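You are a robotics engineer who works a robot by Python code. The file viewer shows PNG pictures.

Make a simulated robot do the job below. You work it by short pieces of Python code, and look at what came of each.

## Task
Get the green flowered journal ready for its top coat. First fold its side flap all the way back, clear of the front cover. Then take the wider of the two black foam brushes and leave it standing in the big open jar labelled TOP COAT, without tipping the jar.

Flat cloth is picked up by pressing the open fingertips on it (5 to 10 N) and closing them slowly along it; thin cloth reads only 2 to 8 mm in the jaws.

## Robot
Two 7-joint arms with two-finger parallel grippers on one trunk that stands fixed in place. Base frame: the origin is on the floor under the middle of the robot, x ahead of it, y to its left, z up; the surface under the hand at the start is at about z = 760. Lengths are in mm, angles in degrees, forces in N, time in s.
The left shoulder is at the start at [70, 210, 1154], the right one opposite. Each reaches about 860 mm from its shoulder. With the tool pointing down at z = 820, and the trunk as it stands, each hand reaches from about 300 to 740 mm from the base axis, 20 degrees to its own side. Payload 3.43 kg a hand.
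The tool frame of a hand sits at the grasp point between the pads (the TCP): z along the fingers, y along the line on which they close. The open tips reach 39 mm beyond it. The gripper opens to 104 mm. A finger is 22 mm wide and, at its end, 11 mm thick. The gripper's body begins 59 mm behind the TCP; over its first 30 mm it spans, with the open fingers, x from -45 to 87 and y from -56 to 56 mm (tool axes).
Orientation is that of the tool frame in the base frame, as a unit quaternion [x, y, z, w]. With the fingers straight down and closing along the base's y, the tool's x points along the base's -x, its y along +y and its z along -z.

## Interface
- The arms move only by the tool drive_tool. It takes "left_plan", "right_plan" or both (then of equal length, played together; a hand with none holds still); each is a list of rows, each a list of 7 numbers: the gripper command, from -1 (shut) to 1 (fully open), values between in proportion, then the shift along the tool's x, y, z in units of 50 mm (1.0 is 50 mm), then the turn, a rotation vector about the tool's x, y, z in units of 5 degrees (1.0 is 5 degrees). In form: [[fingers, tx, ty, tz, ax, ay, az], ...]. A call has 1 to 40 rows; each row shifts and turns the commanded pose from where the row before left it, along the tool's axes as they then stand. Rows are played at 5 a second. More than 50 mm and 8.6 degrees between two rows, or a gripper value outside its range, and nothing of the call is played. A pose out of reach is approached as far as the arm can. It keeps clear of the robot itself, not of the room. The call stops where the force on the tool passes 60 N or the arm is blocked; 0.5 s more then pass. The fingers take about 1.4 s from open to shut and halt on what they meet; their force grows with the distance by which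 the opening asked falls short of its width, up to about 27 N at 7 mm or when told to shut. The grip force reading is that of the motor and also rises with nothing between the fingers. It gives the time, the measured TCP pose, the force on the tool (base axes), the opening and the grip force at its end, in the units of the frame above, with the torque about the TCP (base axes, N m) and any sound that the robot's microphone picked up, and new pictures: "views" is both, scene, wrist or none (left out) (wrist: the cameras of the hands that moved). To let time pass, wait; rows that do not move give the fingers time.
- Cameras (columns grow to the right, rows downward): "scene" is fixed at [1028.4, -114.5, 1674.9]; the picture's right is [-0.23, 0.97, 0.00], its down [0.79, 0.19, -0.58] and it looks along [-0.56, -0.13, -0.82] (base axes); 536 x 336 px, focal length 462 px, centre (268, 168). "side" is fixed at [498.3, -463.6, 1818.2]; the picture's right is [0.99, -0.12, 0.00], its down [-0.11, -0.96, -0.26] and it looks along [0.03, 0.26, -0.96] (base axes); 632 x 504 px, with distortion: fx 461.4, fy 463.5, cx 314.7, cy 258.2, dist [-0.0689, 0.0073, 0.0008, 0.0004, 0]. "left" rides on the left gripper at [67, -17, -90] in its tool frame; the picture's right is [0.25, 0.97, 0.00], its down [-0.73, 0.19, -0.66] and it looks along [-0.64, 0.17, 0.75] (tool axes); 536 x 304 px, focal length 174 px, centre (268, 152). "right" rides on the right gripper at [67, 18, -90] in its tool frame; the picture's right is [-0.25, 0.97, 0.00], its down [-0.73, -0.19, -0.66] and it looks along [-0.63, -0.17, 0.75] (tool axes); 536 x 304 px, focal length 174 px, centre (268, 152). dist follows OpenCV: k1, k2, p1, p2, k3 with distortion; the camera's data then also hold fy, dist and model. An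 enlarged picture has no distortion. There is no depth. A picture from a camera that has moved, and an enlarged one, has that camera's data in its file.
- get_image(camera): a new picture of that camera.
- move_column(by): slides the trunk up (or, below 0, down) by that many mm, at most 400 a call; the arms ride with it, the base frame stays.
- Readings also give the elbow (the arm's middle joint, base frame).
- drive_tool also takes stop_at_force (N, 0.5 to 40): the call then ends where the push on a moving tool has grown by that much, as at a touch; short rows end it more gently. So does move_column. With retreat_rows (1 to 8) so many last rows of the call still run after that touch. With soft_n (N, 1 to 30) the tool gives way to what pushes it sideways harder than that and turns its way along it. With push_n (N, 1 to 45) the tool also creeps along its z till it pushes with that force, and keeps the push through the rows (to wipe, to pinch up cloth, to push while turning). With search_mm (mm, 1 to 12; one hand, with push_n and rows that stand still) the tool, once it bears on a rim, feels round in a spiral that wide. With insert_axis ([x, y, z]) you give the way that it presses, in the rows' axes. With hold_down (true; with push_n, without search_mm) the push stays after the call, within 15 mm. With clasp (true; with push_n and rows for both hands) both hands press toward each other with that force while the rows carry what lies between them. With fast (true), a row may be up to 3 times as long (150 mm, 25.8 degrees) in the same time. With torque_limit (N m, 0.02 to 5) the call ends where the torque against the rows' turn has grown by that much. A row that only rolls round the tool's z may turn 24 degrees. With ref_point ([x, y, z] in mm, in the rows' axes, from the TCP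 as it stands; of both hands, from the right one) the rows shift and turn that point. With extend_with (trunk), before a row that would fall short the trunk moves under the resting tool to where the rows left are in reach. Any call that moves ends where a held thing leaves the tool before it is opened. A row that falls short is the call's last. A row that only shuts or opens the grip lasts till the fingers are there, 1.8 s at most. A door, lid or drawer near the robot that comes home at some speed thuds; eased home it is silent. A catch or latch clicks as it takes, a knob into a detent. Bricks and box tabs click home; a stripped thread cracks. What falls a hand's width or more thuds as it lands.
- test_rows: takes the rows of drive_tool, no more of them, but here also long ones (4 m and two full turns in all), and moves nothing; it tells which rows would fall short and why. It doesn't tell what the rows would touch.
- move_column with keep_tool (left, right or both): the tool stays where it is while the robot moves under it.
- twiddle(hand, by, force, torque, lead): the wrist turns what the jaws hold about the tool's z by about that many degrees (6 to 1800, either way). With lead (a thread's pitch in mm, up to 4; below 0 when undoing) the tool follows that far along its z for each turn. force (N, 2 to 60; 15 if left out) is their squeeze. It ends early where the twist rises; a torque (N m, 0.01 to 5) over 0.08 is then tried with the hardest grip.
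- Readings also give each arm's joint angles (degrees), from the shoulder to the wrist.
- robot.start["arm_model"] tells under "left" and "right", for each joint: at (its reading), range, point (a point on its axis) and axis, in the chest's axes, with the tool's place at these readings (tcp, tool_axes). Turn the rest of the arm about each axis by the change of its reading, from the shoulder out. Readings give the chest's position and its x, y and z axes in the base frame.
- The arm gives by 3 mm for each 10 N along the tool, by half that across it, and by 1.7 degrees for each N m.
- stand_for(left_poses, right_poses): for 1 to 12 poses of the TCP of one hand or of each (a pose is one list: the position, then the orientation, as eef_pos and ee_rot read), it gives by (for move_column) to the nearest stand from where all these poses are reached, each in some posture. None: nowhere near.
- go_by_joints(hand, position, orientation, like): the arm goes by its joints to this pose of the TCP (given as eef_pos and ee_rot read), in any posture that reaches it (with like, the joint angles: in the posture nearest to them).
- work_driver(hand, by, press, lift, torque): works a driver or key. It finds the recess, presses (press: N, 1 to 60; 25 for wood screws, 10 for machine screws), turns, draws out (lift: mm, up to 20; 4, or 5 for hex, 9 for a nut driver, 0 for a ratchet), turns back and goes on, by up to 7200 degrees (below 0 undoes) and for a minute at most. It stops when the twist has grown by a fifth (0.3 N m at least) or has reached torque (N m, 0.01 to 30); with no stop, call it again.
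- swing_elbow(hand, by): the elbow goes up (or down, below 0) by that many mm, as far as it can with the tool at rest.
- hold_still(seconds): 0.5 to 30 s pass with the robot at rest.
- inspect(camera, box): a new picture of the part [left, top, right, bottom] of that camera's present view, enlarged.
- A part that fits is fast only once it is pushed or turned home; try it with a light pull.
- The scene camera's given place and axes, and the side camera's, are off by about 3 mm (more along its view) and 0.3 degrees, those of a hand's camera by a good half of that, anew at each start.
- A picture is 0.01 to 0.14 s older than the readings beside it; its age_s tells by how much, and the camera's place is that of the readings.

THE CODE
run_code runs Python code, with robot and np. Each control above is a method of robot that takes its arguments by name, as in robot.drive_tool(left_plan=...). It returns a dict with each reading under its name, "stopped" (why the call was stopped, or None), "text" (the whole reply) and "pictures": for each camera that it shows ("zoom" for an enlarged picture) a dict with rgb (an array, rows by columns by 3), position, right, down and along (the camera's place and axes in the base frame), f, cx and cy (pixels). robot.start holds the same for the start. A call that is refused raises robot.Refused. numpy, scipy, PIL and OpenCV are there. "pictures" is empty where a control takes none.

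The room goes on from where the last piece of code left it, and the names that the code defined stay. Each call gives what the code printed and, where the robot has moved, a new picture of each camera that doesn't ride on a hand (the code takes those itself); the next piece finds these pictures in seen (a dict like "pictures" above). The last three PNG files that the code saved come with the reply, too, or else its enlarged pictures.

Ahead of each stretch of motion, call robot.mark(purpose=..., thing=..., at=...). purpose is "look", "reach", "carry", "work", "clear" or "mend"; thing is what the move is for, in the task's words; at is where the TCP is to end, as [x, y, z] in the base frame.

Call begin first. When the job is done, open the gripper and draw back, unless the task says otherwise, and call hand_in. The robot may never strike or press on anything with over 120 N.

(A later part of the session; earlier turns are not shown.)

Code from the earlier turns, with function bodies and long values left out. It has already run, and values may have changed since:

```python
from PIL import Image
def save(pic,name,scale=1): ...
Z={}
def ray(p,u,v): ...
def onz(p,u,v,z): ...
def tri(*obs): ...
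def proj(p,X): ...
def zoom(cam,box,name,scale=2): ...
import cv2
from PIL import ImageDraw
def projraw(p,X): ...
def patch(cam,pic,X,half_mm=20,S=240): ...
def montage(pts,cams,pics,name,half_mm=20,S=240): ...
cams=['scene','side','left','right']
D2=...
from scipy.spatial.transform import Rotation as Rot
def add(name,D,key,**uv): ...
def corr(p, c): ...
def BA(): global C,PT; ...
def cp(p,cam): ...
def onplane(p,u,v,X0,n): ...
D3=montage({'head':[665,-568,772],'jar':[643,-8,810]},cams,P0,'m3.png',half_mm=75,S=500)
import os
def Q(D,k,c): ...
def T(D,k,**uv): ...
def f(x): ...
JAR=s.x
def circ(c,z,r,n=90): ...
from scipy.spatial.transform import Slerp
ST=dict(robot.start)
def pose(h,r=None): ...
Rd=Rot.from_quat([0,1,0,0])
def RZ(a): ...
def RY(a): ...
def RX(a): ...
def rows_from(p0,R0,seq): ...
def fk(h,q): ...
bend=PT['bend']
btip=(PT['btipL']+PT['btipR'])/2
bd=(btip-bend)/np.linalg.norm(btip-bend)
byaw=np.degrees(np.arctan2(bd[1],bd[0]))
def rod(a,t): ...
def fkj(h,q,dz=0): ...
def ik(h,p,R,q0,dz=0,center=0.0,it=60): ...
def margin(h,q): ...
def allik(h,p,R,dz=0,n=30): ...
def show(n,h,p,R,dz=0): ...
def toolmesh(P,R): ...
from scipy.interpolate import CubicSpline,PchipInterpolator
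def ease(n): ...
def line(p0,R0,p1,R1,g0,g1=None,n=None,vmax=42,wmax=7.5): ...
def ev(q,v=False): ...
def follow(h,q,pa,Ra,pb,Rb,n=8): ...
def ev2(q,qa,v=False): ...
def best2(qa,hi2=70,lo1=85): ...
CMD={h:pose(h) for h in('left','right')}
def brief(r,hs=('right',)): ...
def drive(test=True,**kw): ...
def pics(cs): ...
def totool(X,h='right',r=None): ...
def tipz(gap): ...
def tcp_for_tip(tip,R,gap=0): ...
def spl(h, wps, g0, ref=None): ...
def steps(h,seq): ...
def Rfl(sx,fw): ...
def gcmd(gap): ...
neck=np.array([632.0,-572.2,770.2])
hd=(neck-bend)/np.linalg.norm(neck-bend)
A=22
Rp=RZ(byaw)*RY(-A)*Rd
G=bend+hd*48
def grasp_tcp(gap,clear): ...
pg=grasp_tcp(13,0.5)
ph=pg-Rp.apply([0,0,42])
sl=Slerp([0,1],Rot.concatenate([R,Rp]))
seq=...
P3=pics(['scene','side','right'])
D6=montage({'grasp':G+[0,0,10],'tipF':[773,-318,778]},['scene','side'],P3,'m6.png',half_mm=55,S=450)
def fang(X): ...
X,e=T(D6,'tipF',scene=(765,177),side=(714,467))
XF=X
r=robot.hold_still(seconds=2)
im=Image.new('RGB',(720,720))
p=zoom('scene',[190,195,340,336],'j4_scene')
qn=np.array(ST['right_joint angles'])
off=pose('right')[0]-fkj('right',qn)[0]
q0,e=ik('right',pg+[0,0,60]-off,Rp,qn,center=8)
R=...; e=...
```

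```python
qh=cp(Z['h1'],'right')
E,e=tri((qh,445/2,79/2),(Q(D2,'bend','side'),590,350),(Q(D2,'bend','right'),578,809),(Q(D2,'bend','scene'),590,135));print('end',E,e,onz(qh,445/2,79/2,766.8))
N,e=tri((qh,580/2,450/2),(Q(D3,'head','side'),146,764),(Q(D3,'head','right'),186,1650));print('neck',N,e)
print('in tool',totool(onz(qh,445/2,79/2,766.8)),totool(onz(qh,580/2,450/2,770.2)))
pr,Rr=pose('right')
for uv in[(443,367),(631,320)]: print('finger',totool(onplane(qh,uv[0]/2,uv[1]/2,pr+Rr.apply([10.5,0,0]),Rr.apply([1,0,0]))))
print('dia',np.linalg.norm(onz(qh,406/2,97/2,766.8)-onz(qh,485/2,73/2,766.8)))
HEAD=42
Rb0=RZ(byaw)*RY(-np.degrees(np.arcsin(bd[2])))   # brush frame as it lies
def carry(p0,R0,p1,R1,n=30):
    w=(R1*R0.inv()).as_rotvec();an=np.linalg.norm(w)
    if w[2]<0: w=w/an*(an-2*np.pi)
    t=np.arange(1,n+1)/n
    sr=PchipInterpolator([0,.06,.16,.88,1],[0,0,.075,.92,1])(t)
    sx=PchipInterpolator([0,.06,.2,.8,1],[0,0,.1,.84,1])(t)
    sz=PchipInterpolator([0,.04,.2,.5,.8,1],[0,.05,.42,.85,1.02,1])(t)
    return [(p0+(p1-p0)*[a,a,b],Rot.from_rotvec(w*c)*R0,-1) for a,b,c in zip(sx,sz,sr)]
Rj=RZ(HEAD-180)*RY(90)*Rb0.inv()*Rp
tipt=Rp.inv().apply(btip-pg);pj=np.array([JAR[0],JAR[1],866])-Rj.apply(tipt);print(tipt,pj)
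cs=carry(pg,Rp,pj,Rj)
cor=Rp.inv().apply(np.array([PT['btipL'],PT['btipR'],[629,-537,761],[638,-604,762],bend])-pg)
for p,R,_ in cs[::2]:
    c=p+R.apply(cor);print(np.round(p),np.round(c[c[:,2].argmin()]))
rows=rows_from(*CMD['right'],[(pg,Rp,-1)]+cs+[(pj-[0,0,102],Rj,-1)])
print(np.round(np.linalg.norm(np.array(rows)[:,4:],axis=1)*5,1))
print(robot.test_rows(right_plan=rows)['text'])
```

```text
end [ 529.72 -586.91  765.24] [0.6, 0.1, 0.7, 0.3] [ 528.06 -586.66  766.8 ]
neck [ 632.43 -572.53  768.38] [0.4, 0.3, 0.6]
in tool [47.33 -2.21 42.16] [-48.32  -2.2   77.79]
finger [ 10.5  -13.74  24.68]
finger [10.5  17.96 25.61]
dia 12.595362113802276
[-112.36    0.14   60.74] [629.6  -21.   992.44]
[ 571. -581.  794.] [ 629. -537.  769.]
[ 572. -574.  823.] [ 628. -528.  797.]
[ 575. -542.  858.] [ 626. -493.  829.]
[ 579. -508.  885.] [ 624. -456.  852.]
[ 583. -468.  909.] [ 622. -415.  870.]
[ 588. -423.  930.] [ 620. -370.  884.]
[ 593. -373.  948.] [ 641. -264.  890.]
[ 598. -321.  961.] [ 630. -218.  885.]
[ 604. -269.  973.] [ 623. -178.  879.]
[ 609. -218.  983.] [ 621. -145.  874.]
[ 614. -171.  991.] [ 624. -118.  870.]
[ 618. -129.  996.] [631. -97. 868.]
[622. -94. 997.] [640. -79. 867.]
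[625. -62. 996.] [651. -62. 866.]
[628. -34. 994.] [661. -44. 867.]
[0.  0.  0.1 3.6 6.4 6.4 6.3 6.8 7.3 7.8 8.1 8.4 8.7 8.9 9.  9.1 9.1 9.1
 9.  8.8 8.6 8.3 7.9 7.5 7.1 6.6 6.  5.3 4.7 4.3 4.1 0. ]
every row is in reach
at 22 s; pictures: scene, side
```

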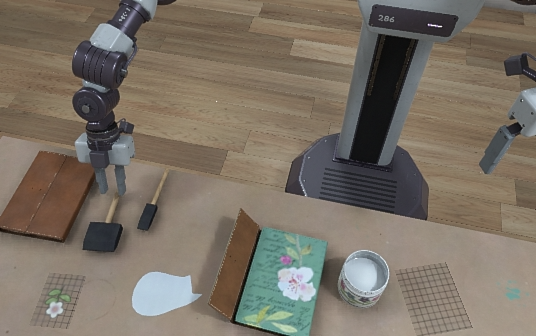

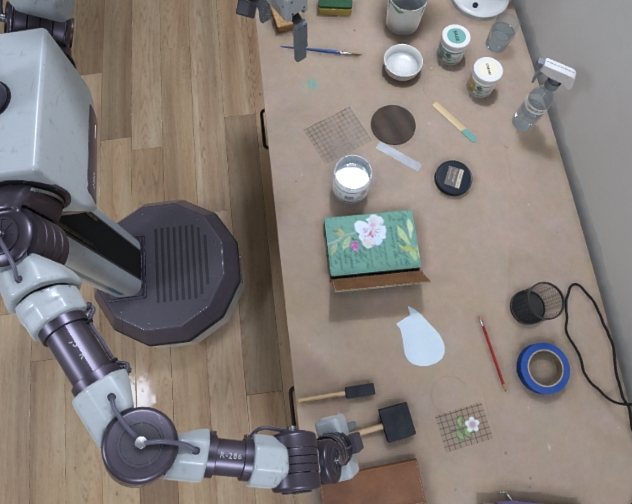

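```python
pt_=grasp_tcp(23,-2.0)+[0,-2,0]
p=CMD['right'][0]
seq=[(p+(pt_-p)*s,Rp,gcmd(gp)) for s,gp in[(.25,27),(.55,23),(.8,23)]]
robot.mark(purpose='reach',thing='wider black foam brush',at=pt_.tolist())
r=drive(right=seq)
seq=[(p+(pt_-p)*s,Rp,gcmd(23)) for s in(.86,.91,.96,1)]
r=drive(right=seq,stop_at_force=2.5,test=False)
pr,Rr=pose('right');print('low corner',pr+Rr.apply([10.5,0,tipz(r['right_finger_gap'])]))
pz=zoom('right',[215,50,315,170],'h2');pz=zoom('scene',[90,180,135,225],'h3')
```

```text
right err [-0.55  3.09 -1.3 ] 0.52
t 23.3 stopped None
right {'eef_pos': [567.3, -579.8, 791.7], 'ee_rot': [-0.069, 0.979, 0.018, 0.191], 'force': [0.0, 0.7, -0.2], 'torque': [0.02, -0.03, 0.02], 'finger_gap': 23.1, 'grasp_force': 0.1, 'joint angles': [88.0, 61.7, -118.3, 55.9, -40.6, 18.5, 86.9], 'elbow': [261.1, -510.3, 1132.9]}
{"right joints allow a turn about the tool's z of": [360.0, -270.0], 'trunk travel left (down, up)': [-649.0, 291.0], 'chest position': [5.0, -2.6, 1153.5]}
right err [0.04 2.14 2.75] 0.59
t 24.7 stopped stopped in row 4 (right hand): the force on the tool changed by as much as was asked; the commanded pose now lies on the row's line, as far along as the tool got
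right {'eef_pos': [571.0, -580.7, 787.8], 'ee_rot': [-0.068, 0.979, 0.018, 0.192], 'force': [0.0, -0.5, 0.6], 'torque': [0.02, 0.04, 0.03], 'finger_gap': 23.6, 'grasp_force': 0.4, 'joint angles': [87.0, 60.9, -118.0, 54.6, -40.1, 18.9, 86.9], 'elbow': [265.1, -507.8, 1130.2]}
{"right joints allow a turn about the tool's z of": [360.0, -270.0], 'trunk travel left (down, up)': [-649.0, 291.0], 'chest position': [4.7, -2.5, 1153.5], 'stopped in row 4 (right hand)': "the force on the tool changed by as much as was asked; the commanded pose now lies on the row's line, as far along as the tool got"}
low corner [ 570.56 -580.52  761.05]
at 25 s; pictures: scene, side, h2.png, h3.png
```

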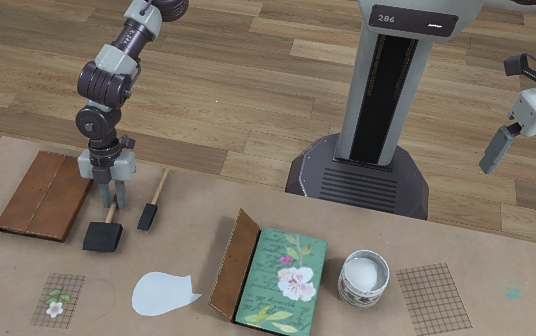

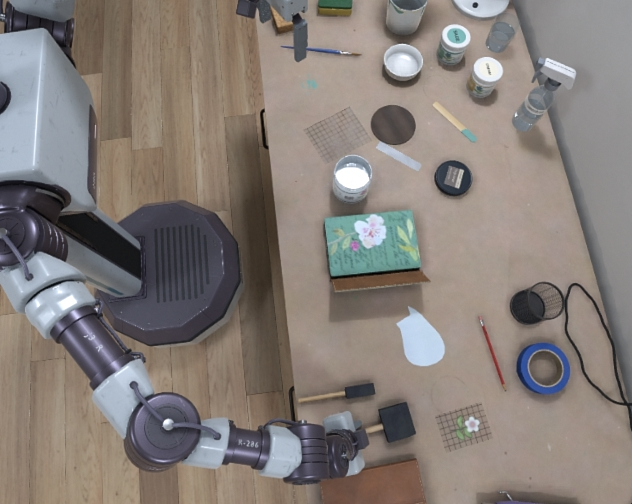

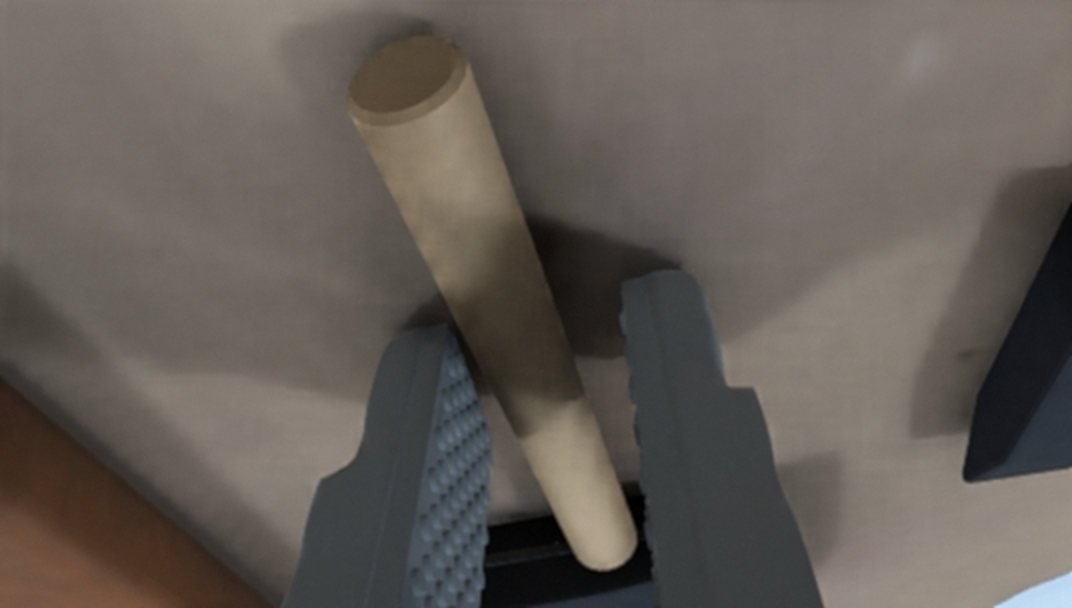

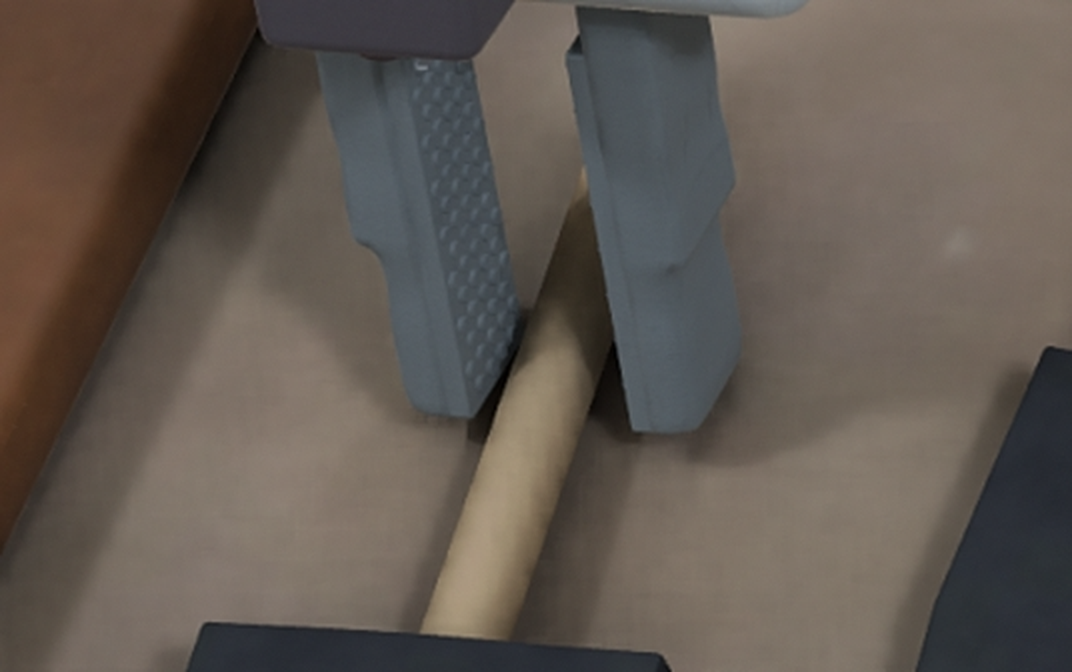

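```python
p,R=CMD['right']
seq=[(p+[0.2,-1.5,-0.6],R,-1),(p+[0.3,-2,-1.5],R,-1),(p+[0.3,-2,-1.5],R,-1)]
r=drive(right=seq,test=False)
pz=zoom('right',[215,50,315,170],'h4');pz=zoom('scene',[70,170,150,260],'h5')
```

```text
right err [-2.3 -0.3 -0.6] 0.11
t 25.3 stopped None
right {'eef_pos': [569.0, -583.0, 785.7], 'ee_rot': [-0.068, 0.979, 0.019, 0.192], 'force': [-0.1, 0.5, 0.8], 'torque': [0.0, 0.03, -0.01], 'finger_gap': 11.7, 'grasp_force': 26.5, 'joint angles': [86.7, 60.7, -118.0, 53.8, -40.0, 19.5, 86.6], 'elbow': [266.7, -505.1, 1125.9]}
{"right joints allow a turn about the tool's z of": [360.0, -270.0], 'trunk travel left (down, up)': [-649.0, 291.0], 'chest position': [4.9, -2.4, 1153.5]}
at 25 s; pictures: scene, side, h4.png, h5.png
```

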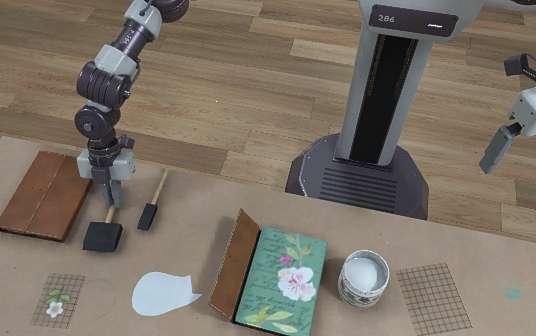

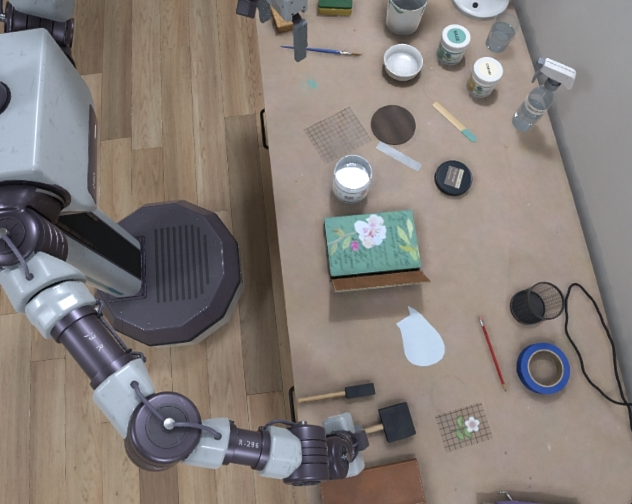

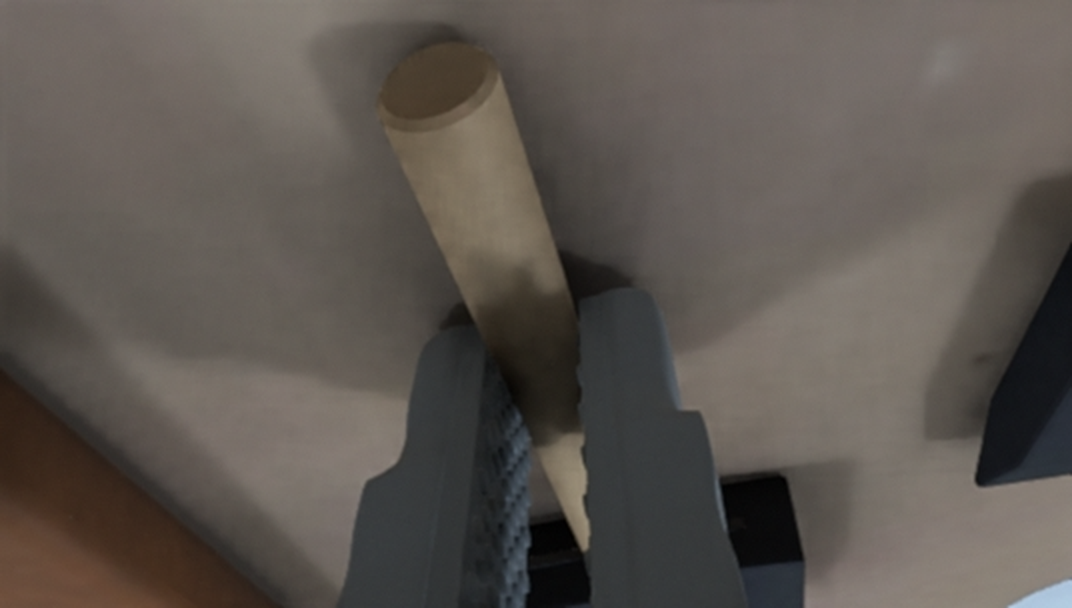

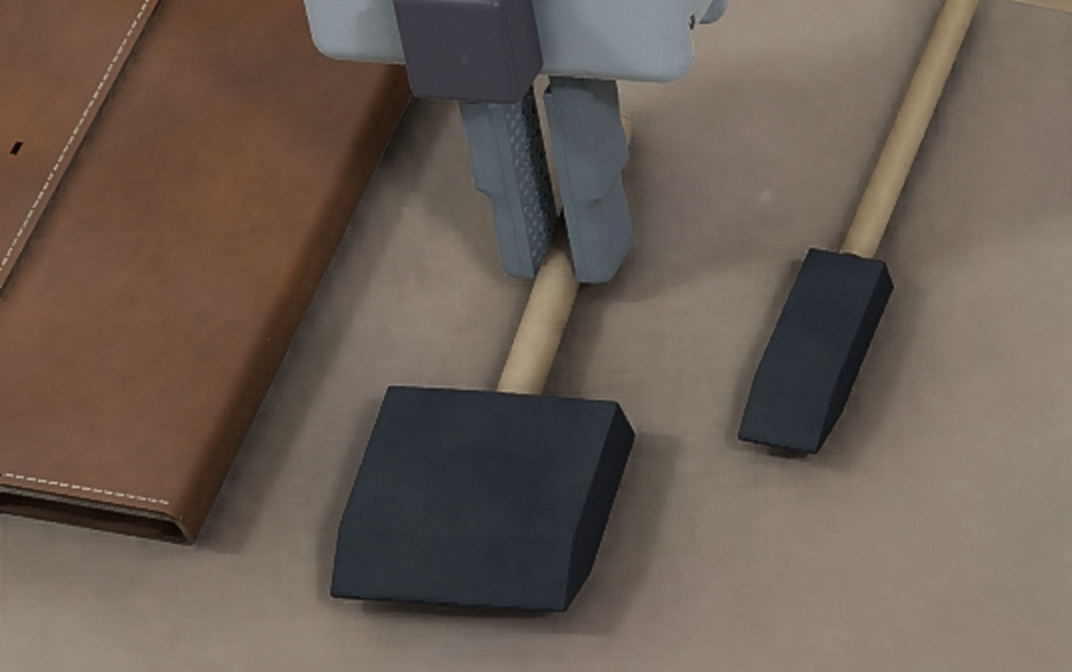

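```python
pgr,Rgr=pose('right');CMD['right']=(pgr,Rgr)
tipt=Rgr.inv().apply(btip-pgr)
Rj=RZ(HEAD-180)*RY(90)*Rb0.inv()*Rgr
pj=np.array([JAR[0],JAR[1],874])-Rj.apply(tipt)
cs=carry(pgr,Rgr,pj,Rj,n=33);steps('right',cs)
robot.mark(purpose='carry',thing='wider black foam brush into the big open jar labelled TOP COAT',at=(pj-[0,0,110]).tolist())
r=drive(right=cs,views='wrist')
save(r['pictures']['right'],'r2.png',2)
P4=pics(cams)
D7=montage({'head':[643,-9,885]},cams,P4,'m8.png',half_mm=60,S=500)
im=Image.open('m8.png');o=Image.new('RGB',(1000,1000));o.paste(im.crop((0,0,500,1000)),(0,0));o.paste(im.crop((0,1000,500,2000)),(500,0));o.save('m8.png')
```

```text
mm [ 8. 11. 15. 20. 23. 23. 20. 20. 21. 22. 23. 24. 24. 25. 25. 25. 25. 25.
 24. 24. 23. 23. 22. 20. 19. 18. 16. 15. 14. 14. 13. 13. 12.] deg [0.  0.  2.3 5.3 6.1 5.5 5.9 6.4 6.8 7.1 7.4 7.7 7.9 8.  8.2 8.2 8.3 8.3
 8.2 8.1 8.  7.8 7.5 7.3 6.9 6.6 6.2 5.7 5.2 4.7 4.2 3.9 3.7]
right err [-0.62  2.46 -4.2 ] 0.37
t 33.0 stopped None
right {'eef_pos': [627.8, -17.1, 998.5], 'ee_rot': [0.769, 0.292, 0.531, -0.202], 'force': [0.0, -0.8, -0.9], 'torque': [-0.01, -0.01, 0.0], 'finger_gap': 11.7, 'grasp_force': 26.7, 'joint angles': [102.1, 34.3, -121.8, 109.8, 2.4, -28.7, -76.7], 'elbow': [374.8, -389.7, 1199.8]}
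{"right joints allow a turn about the tool's z of": [270.0, -100.0], 'trunk travel left (down, up)': [-649.0, 291.0], 'chest position': [4.6, -0.7, 1153.8]}
at 33 s; pictures: scene, side, r2.png, m8.png
```

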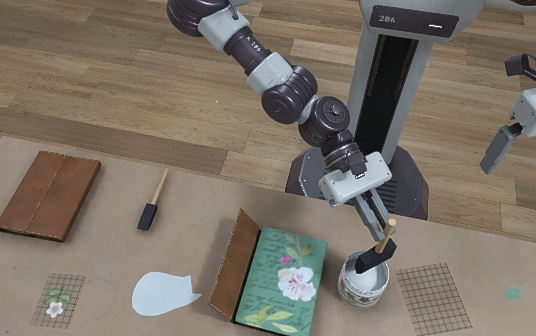

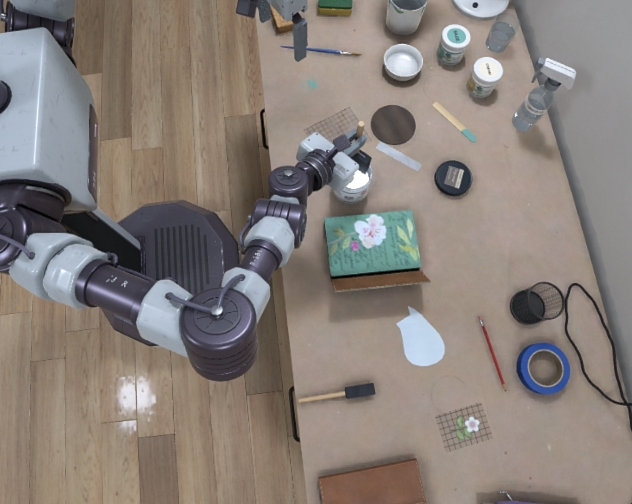

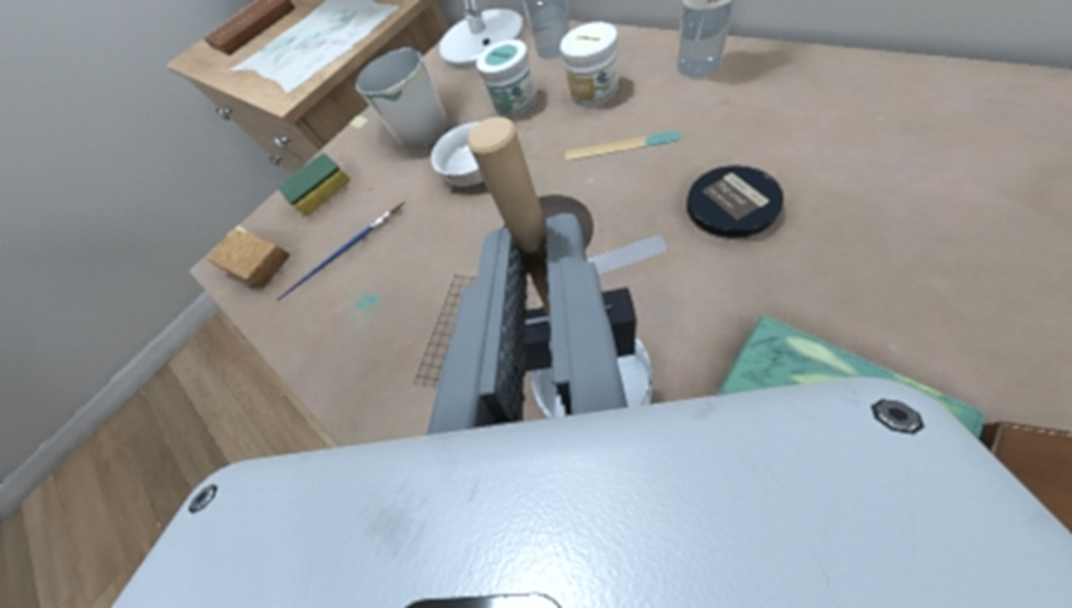

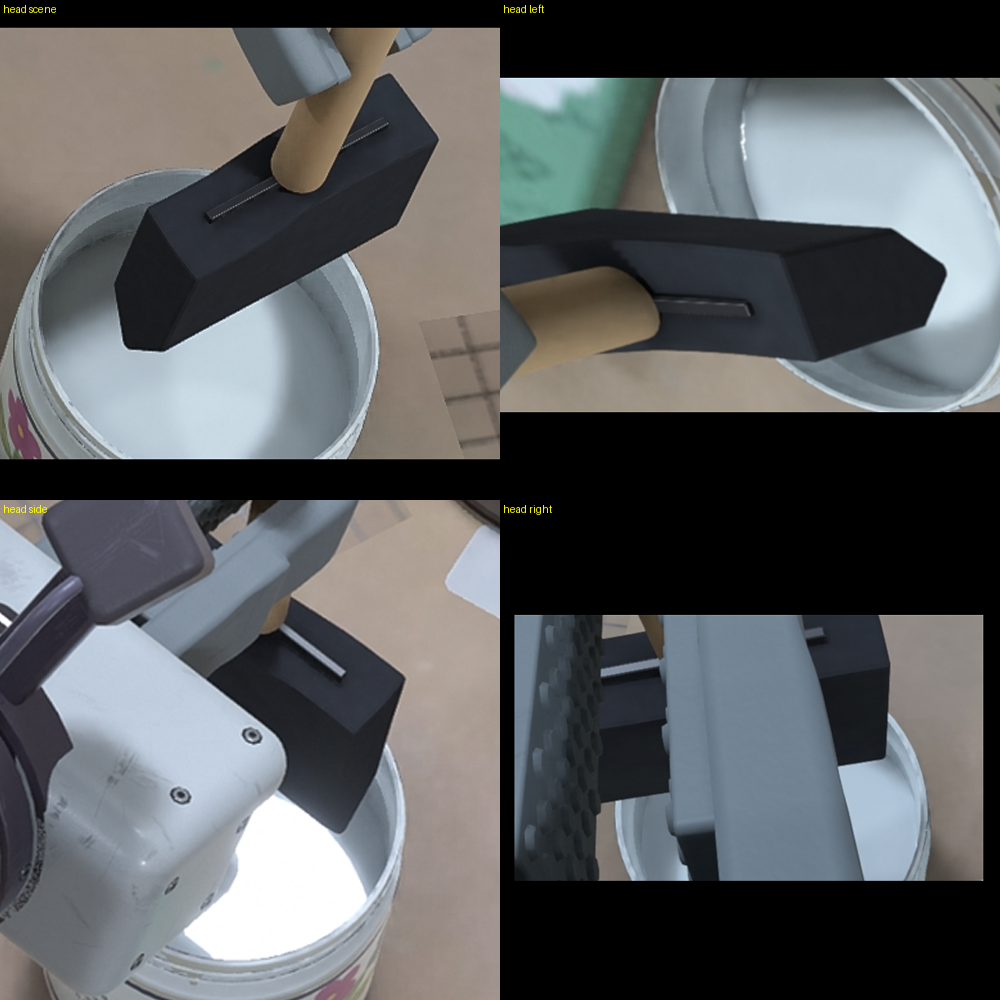

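```python
K={}
for n,o in dict(A=dict(scene=(196,282),side=(406,679)),B=dict(scene=(147,208),side=(355,736)),C=dict(scene=(439,139),left=(316,1361)),D=dict(scene=(389,73),left=(281,1253)),
   tipR=dict(scene=(124,349),side=(341,833)),bevR=dict(scene=(163,351),side=(376,780)),bevL=dict(scene=(399,226),left=(426,1325)),
   sR=dict(scene=(208,215),side=(345,673)),sL=dict(scene=(386,120),left=(247,1310))).items():
    X,e=T(D7,'head',**o);K[n]=X;print(n,X,e,'rel',RZ(-HEAD).apply(X-[JAR[0],JAR[1],0]),'r',np.linalg.norm(X[:2]-JAR[:2]).round(1))
X=onz(Q(D7,'head','left'),446,1272,K['tipR'][2]);K['tipL']=X;print('tipL',X,RZ(-HEAD).apply(X-[JAR[0],JAR[1],0]))
print('top mid',(K['A']+K['B']+K['C']+K['D'])/4,'tip mid',(K['tipL']+K['tipR'])/2,'jar',JAR)
pr,Rr=pose('right');print('tip by kinematics',pr+Rr.apply(tipt),'end',pr+Rr.apply(Rgr.inv().apply(bend-pgr)))
for c,l in dict(left=[(155,1122),(168,1200),(300,1375),(430,1411)],scene=[(165,169),(379,345),(40,262)],side=[(404,820),(250,971)],right=[(115,1810),(429,1820),(390,1714)]).items():
    print(c,[np.linalg.norm(onz(Q(D7,'head',c),u,v,JAR[2])[:2]-JAR[:2]).round(1) for u,v in l])
D8=montage({'end':pr+Rr.apply(Rgr.inv().apply(bend-pgr))},['scene','side','left'],P4,'m9.png',half_mm=15,S=300)
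```

```text
A [674.   -22.94 932.97] [0.2, 0.2] rel [ 13.6  -31.01 932.97] r 33.9
B [659.75 -36.34 935.08] [0.1, 0.1] rel [ -5.96 -31.44 935.08] r 32.0
C [627.09  26.71 935.97] [0.5, 0.5] rel [ 11.95  37.28 935.97] r 39.2
D [612.32  14.4  935.15] [0.4, 0.4] rel [ -7.26  38.01 935.15] r 38.7
tipR [664.84 -30.1  869.31] [0.4, 0.4] rel [  1.99 -30.2  869.31] r 30.3
bevR [671.67 -23.95 886.29] [1.0, 1.0] rel [ 11.18 -30.2  886.29] r 32.2
bevL [627.08  27.54 889.32] [0.8, 0.8] rel [ 12.51  37.9  889.32] r 39.9
sR [659.5  -22.56 938.2 ] [0.4, 0.4] rel [  3.07 -21.03 938.2 ] r 21.2
sL [626.22  14.02 938.14] [0.5, 0.5] rel [  2.81  28.44 938.14] r 28.6
tipL [621.5   19.99 869.31] [  3.3   36.02 869.31]
top mid [643.29  -4.54 934.79] tip mid [643.17  -5.06 869.31] jar [643.15  -8.99 846.13  42.66]
tip by kinematics [642.24  -7.05 869.73] end [ 642.56   -6.29 1038.07]
left [np.float64(44.0), np.float64(43.5), np.float64(42.6), np.float64(41.5)]
scene [np.float64(42.4), np.float64(42.9), np.float64(43.1)]
side [np.float64(42.6), np.float64(44.1)]
right [np.float64(42.0), np.float64(43.8), np.float64(42.2)]
at 33 s; pictures: m9.png
```

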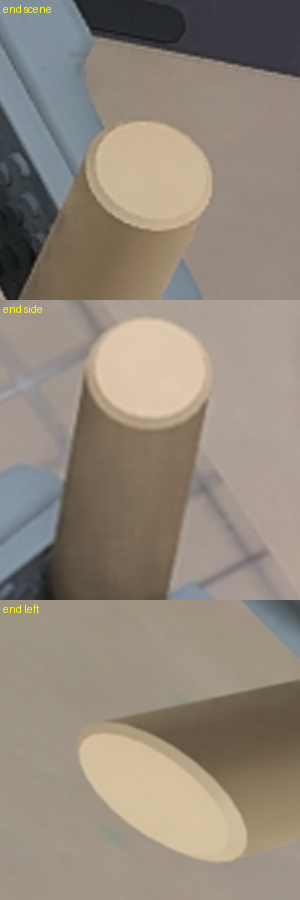

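```python
K['end'],e=T(D8,'end',scene=(150,170),side=(150,367),left=(155,790));print(K['end'],e)
KT={n:totool(X) for n,X in K.items()}
p,R=CMD['right']
seq=[(p+[0,-2.5,-6],R,-1),(p+[0,-4.2,-13],R,-1),(p+[0,-4.2,-19],R,-1)]
r=drive(right=seq,test=False)
def overlay(name,z):
    P=pics(cams);D=montage({'head':[643,-9,z]},cams,P,name,half_mm=60,S=500)
    im=Image.open(name);d=ImageDraw.Draw(im);pr,Rr=pose('right')
    for c in cams:
        if ('head',c) not in D: continue
        j=cams.index(c)
        for n,X in KT.items():
            u,v=proj(Q(D,'head',c),pr+Rr.apply(X))
            if 500*j<v<500*j+500: d.ellipse([u-2,v-2,u+2,v+2],outline='red')
    o=Image.new('RGB',(1000,1000));o.paste(im.crop((0,0,500,1000)),(0,0));o.paste(im.crop((0,1000,500,2000)),(500,0));o.save(name)
    for n,X in KT.items():
        X=pr+Rr.apply(X);print(n,RZ(-HEAD).apply(X-[JAR[0],JAR[1],0]).round(1),np.linalg.norm(X[:2]-JAR[:2]).round(1))
    return D
D9=overlay('m10.png',870)
```

```text
[ 643.55   -3.6  1042.17] [0.6, 0.6, 0.8]
right err [-0.82  2.56 -3.5 ] 0.42
t 34.0 stopped None
right {'eef_pos': [627.6, -21.2, 980.2], 'ee_rot': [0.769, 0.293, 0.532, -0.202], 'force': [0.4, 0.2, -0.7], 'torque': [0.01, 0.02, -0.02], 'finger_gap': 11.7, 'grasp_force': 26.5, 'joint angles': [99.3, 34.8, -122.3, 109.2, 5.2, -28.7, -80.0], 'elbow': [372.1, -394.0, 1187.8]}
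{"right joints allow a turn about the tool's z of": [270.0, -100.0], 'trunk travel left (down, up)': [-649.0, 291.0], 'chest position': [4.7, -0.7, 1153.8]}
A [ 10.8 -34.  914.8] 35.7
B [ -8.7 -34.4 916.8] 35.5
C [  9.1  34.3 917.6] 35.5
D [-10.1  35.  916.8] 36.4
tipR [ -0.7 -33.3 851.1] 33.3
bevR [  8.5 -33.3 868.1] 34.3
bevL [  9.7  34.8 871. ] 36.2
sR [  0.3 -24.  920. ] 24.0
sL [ -0.   25.4 919.8] 25.4
tipL [  0.5  32.9 851. ] 32.9
end [   1.     0.9 1023.9] 1.3
at 34 s; pictures: scene, side, m10.png
```

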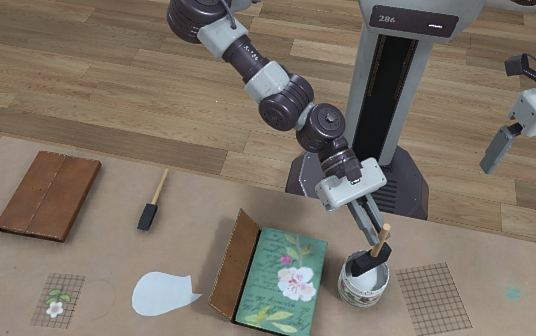

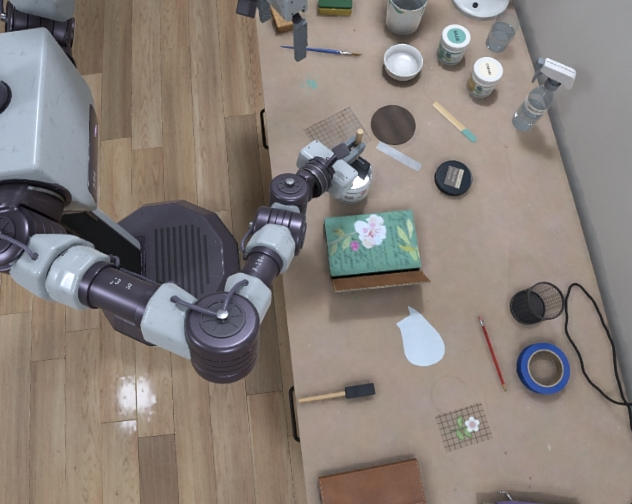

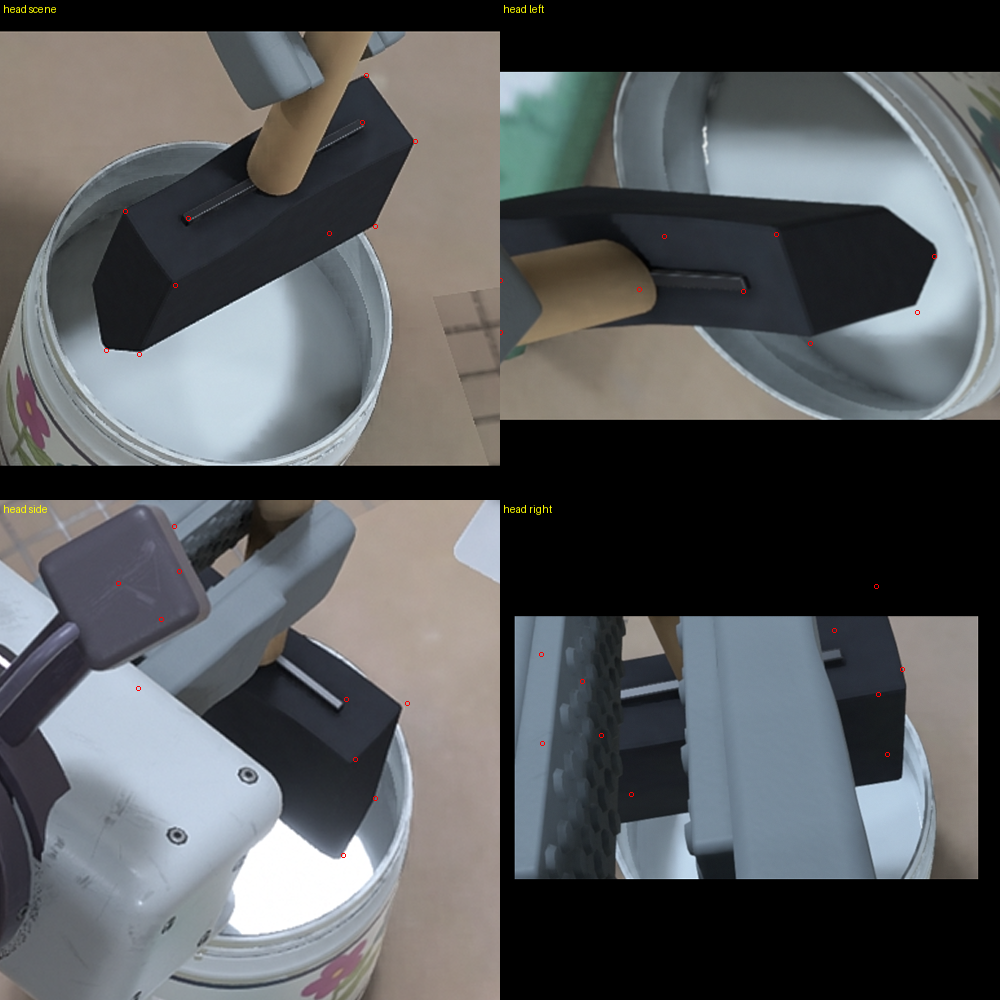

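```python
CMD['right']=pose('right');p,R=CMD['right']
tipm=(KT['tipL']+KT['tipR'])/2;axb=(KT['end']-tipm)/np.linalg.norm(KT['end']-tipm)
piv=tipm+axb*45;pv=p+R.apply(piv)
seq=[]
for dz in[10,25,40,55,68,78,83,85,87,89,91]:
    lean=6*np.clip((dz-25)/55,0,1)
    R2=Rot.from_rotvec(RZ(HEAD).apply([0,1,0])*np.radians(lean))*R
    seq.append((pv+[0.7,0.3,-dz]-R2.apply(piv),R2,-1))
r=drive(right=seq,stop_at_force=1.6)
D9=overlay('m10.png',840)
```

```text
right err [-0.62 -0.46 -0.12] 0.2
t 38.5 stopped None
right {'eef_pos': [634.3, -15.4, 890.7], 'ee_rot': [0.795, 0.302, 0.492, -0.186], 'force': [0.3, 0.1, 0.4], 'torque': [-0.01, 0.03, 0.01], 'finger_gap': 11.7, 'grasp_force': 26.7, 'joint angles': [89.5, 30.6, -121.7, 100.5, 5.0, -26.7, -83.5], 'elbow': [387.5, -367.5, 1134.4]}
{"right joints allow a turn about the tool's z of": [330.0, -100.0], 'trunk travel left (down, up)': [-649.0, 291.0], 'chest position': [5.3, -0.8, 1153.8]}
A [ 12.8 -34.2 822.5] 36.5
B [ -6.5 -34.6 826.6] 35.2
C [ 11.5  34.1 825.5] 36.0
D [ -7.7  34.8 826.7] 35.7
tipR [ -5.2 -33.5 760.3] 33.9
bevR [  5.7 -33.4 776.3] 33.9
bevL [  7.3  34.7 779.1] 35.4
sR [  2.8 -24.2 828.7] 24.4
sL [  2.6  25.3 828.6] 25.4
tipL [ -3.8  32.8 760.1] 33.0
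end [ 14.2   0.7 932.1] 14.2
at 38 s; pictures: scene, side, m10.png
```

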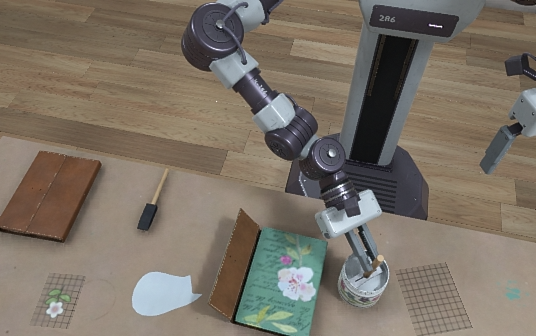

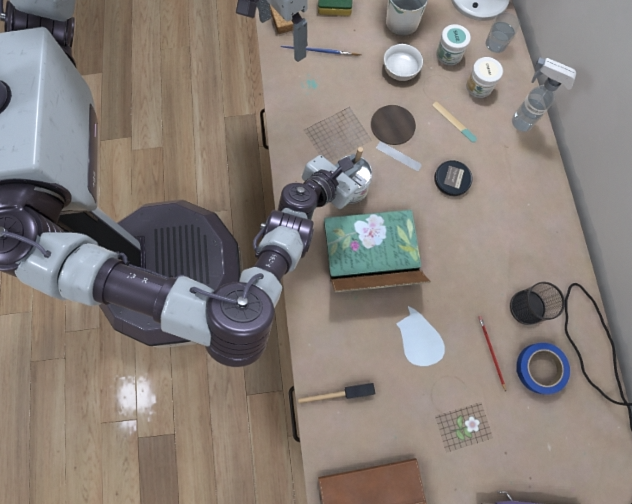

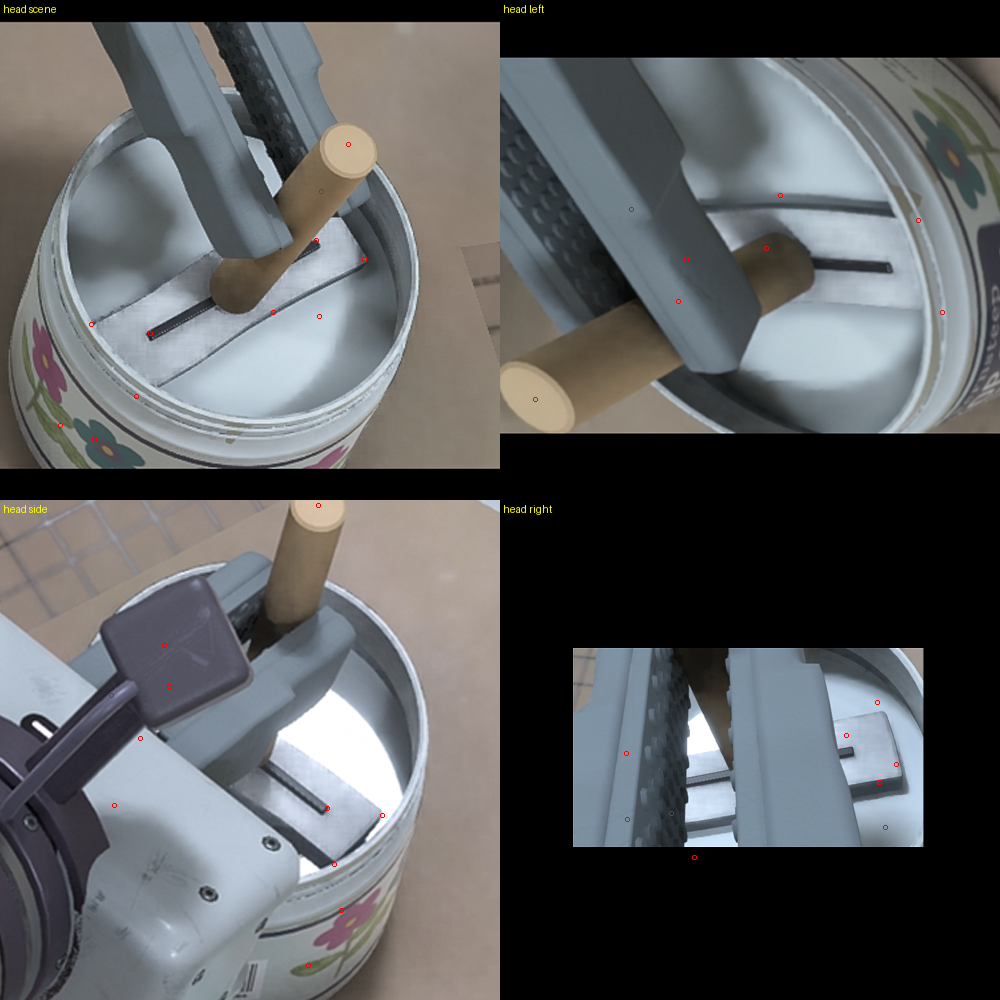

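```python
p,R=CMD['right'];zt=R.apply([0,0,1])
pe=p-zt*120+[0,-25,45]
seq=[(p,R,gcmd(40))]+spl('right',[(3,p-zt*45+[0,0,3],R,gcmd(70)),(4,pe,R,1)],gcmd(40))
steps('right',seq)
robot.mark(purpose='clear',thing='wider black foam brush standing in the jar',at=pe.tolist())
r=drive(right=seq,views='wrist')
print(r['text'][-300:])
save(r['pictures']['right'],'r2.png',2)
pz=zoom('scene',[190,195,420,336],'fin1');pz=zoom('side',[305,130,445,300],'fin2')
```

```text
mm [ 0. 12. 16. 18. 22. 27. 31. 35.] deg [0. 0. 0. 0. 0. 0. 0. 0.]
right err [-0.07 -1.52 -0.48] 0.41
t 41.0 stopped None
right {'eef_pos': [554.7, -112.7, 989.2], 'ee_rot': [0.796, 0.3, 0.492, -0.187], 'force': [-0.5, 0.3, 0.6], 'torque': [0.04, -0.02, 0.0], 'finger_gap': 104.0, 'grasp_force': 0.1, 'joint angles': [105.6, 53.0, -123.3, 125.8, -5.4, -26.8, -80.8], 'elbow': [299.0, -475.7, 1203.4]}
{"right joints allow a turn about the tool's z of": [250.0, -90.0], 'trunk travel left (down, up)': [-649.0, 291.0], 'chest position': [3.6, -1.2, 1155.4]}
23.3, 125.8, -5.4, -26.8, -80.8]
right_elbow: [299.0, -475.7, 1203.4]
right joints allow a turn about the tool's z of: [250.0, -90.0]
trunk travel left (down, up): [-649.0, 291.0]
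chest position: [3.6, -1.2, 1155.4]
chest axes: [[1.0, 0.0001, -0.0036], [-0.0001, 1.0, 0.0008], [0.0036, -0.0008, 1.0]]
at 41 s; pictures: scene, side, r2.png, fin1.png, fin2.png
```

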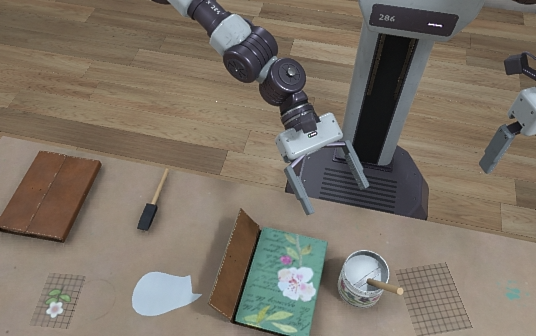

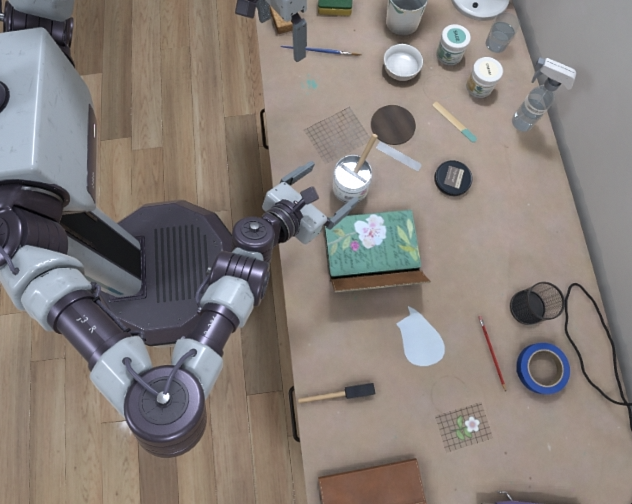

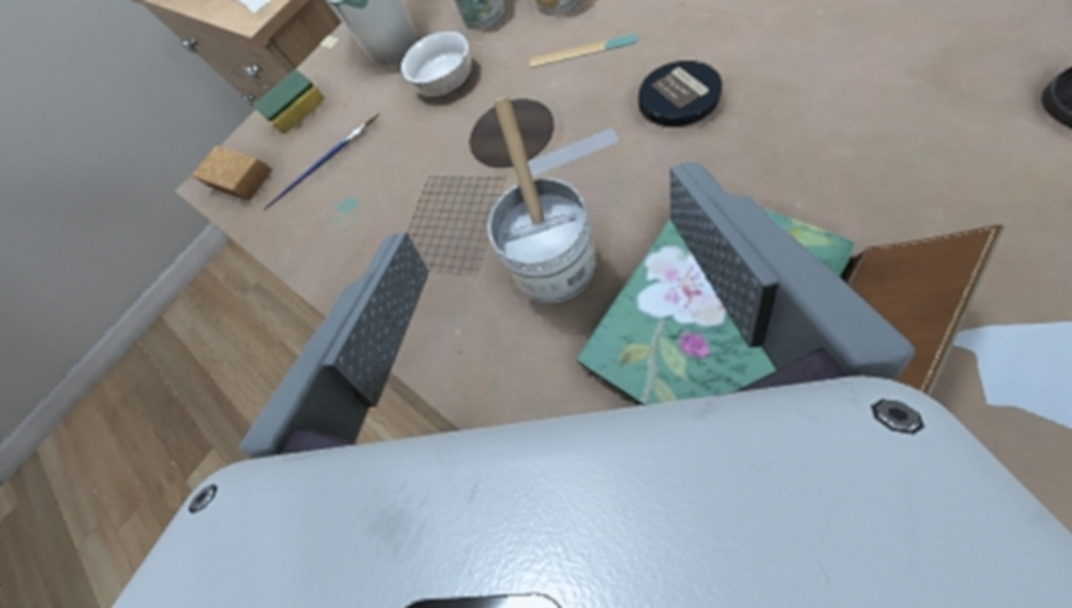

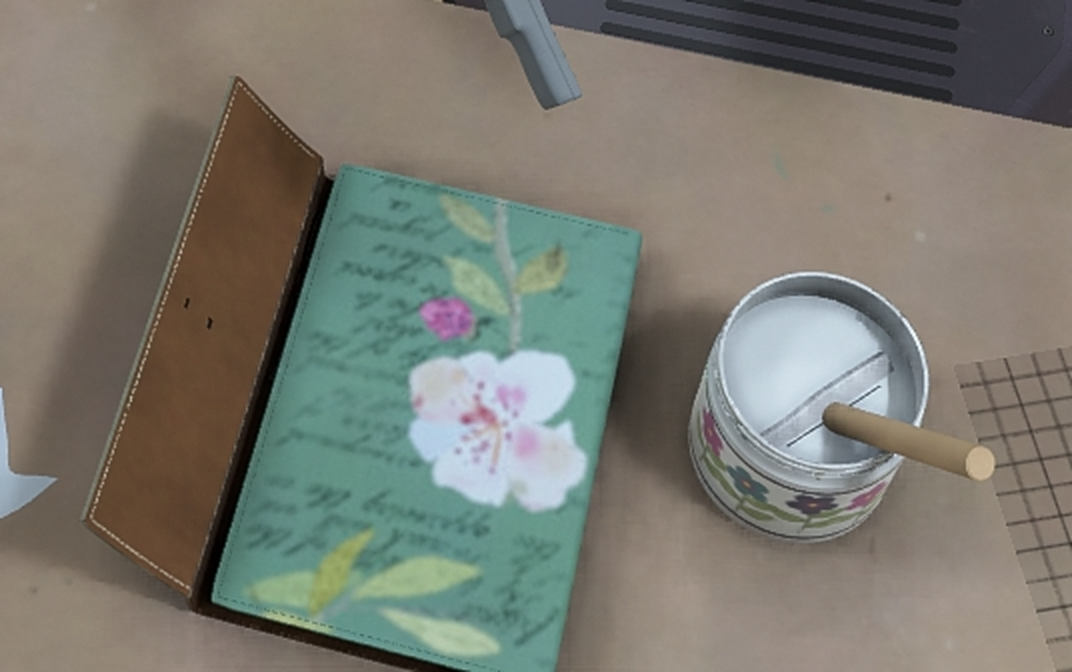

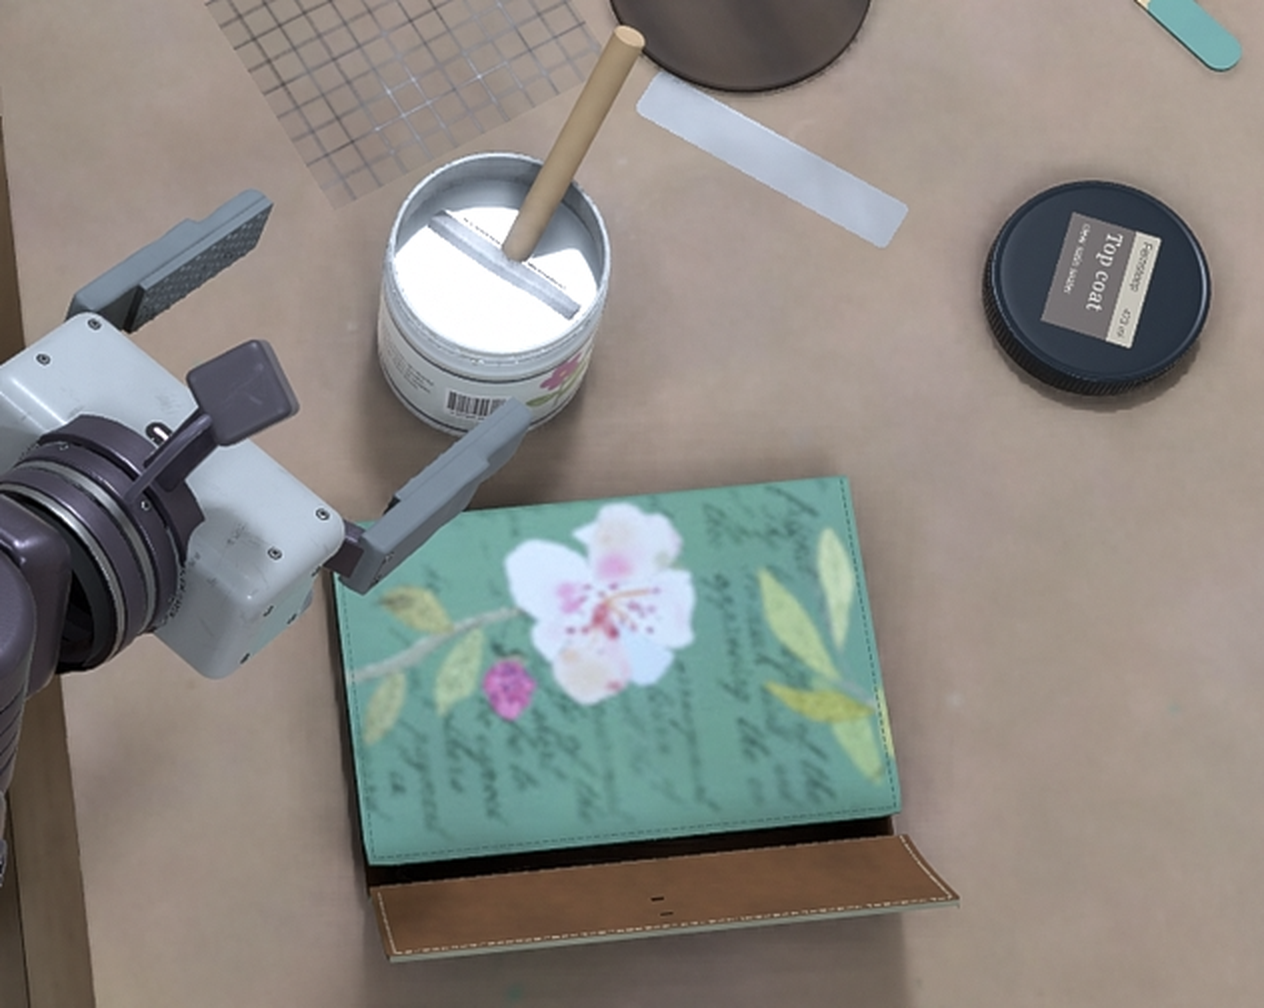

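```python
a=cp(Z['fin1'],'scene');b=cp(Z['fin2'],'side')
E,e=tri((a,980/2,463/2),(b,629/2,38/2));N,e2=tri((a,836/2,418/2),(b,517/2,250/2))
d=(E-N)/np.linalg.norm(E-N);print('end',E,e,'neck',N,e2,'lean',np.degrees(np.arccos(d[2])),'tip',E-d*171)
X,e=tri((a,85/2,520/2),(b,958/2,897/2));print('flap',X,e,fang(X))
r=robot.hold_still(seconds=1);ST.update(r)
p2=zoom('scene',[190,195,420,336],'fin3')
print('change',(np.abs(cv2.blur(p2['rgb'],(3,3)).astype(int)-cv2.blur(Z['fin1']['rgb'],(3,3))).max(2)>25).sum())
p3=zoom('scene',[325,235,405,315],'jar_end')
Image.fromarray(np.concatenate([Z['jar_scene']['rgb'],p3['rgb']],1)).save('jar_end.png')
```

```text
end [694.88  44.48 904.43] [0.1, 0.1] neck [653.57   1.78 822.61] [0.2, 0.2] lean 35.98085358916382 tip [625.02 -27.72 766.06]
flap [ 773.16 -284.04  843.67] [0.8, 0.8] 120.9246358570863
change 44
at 42 s; pictures: scene, side, fin3.png, jar_end.png
```

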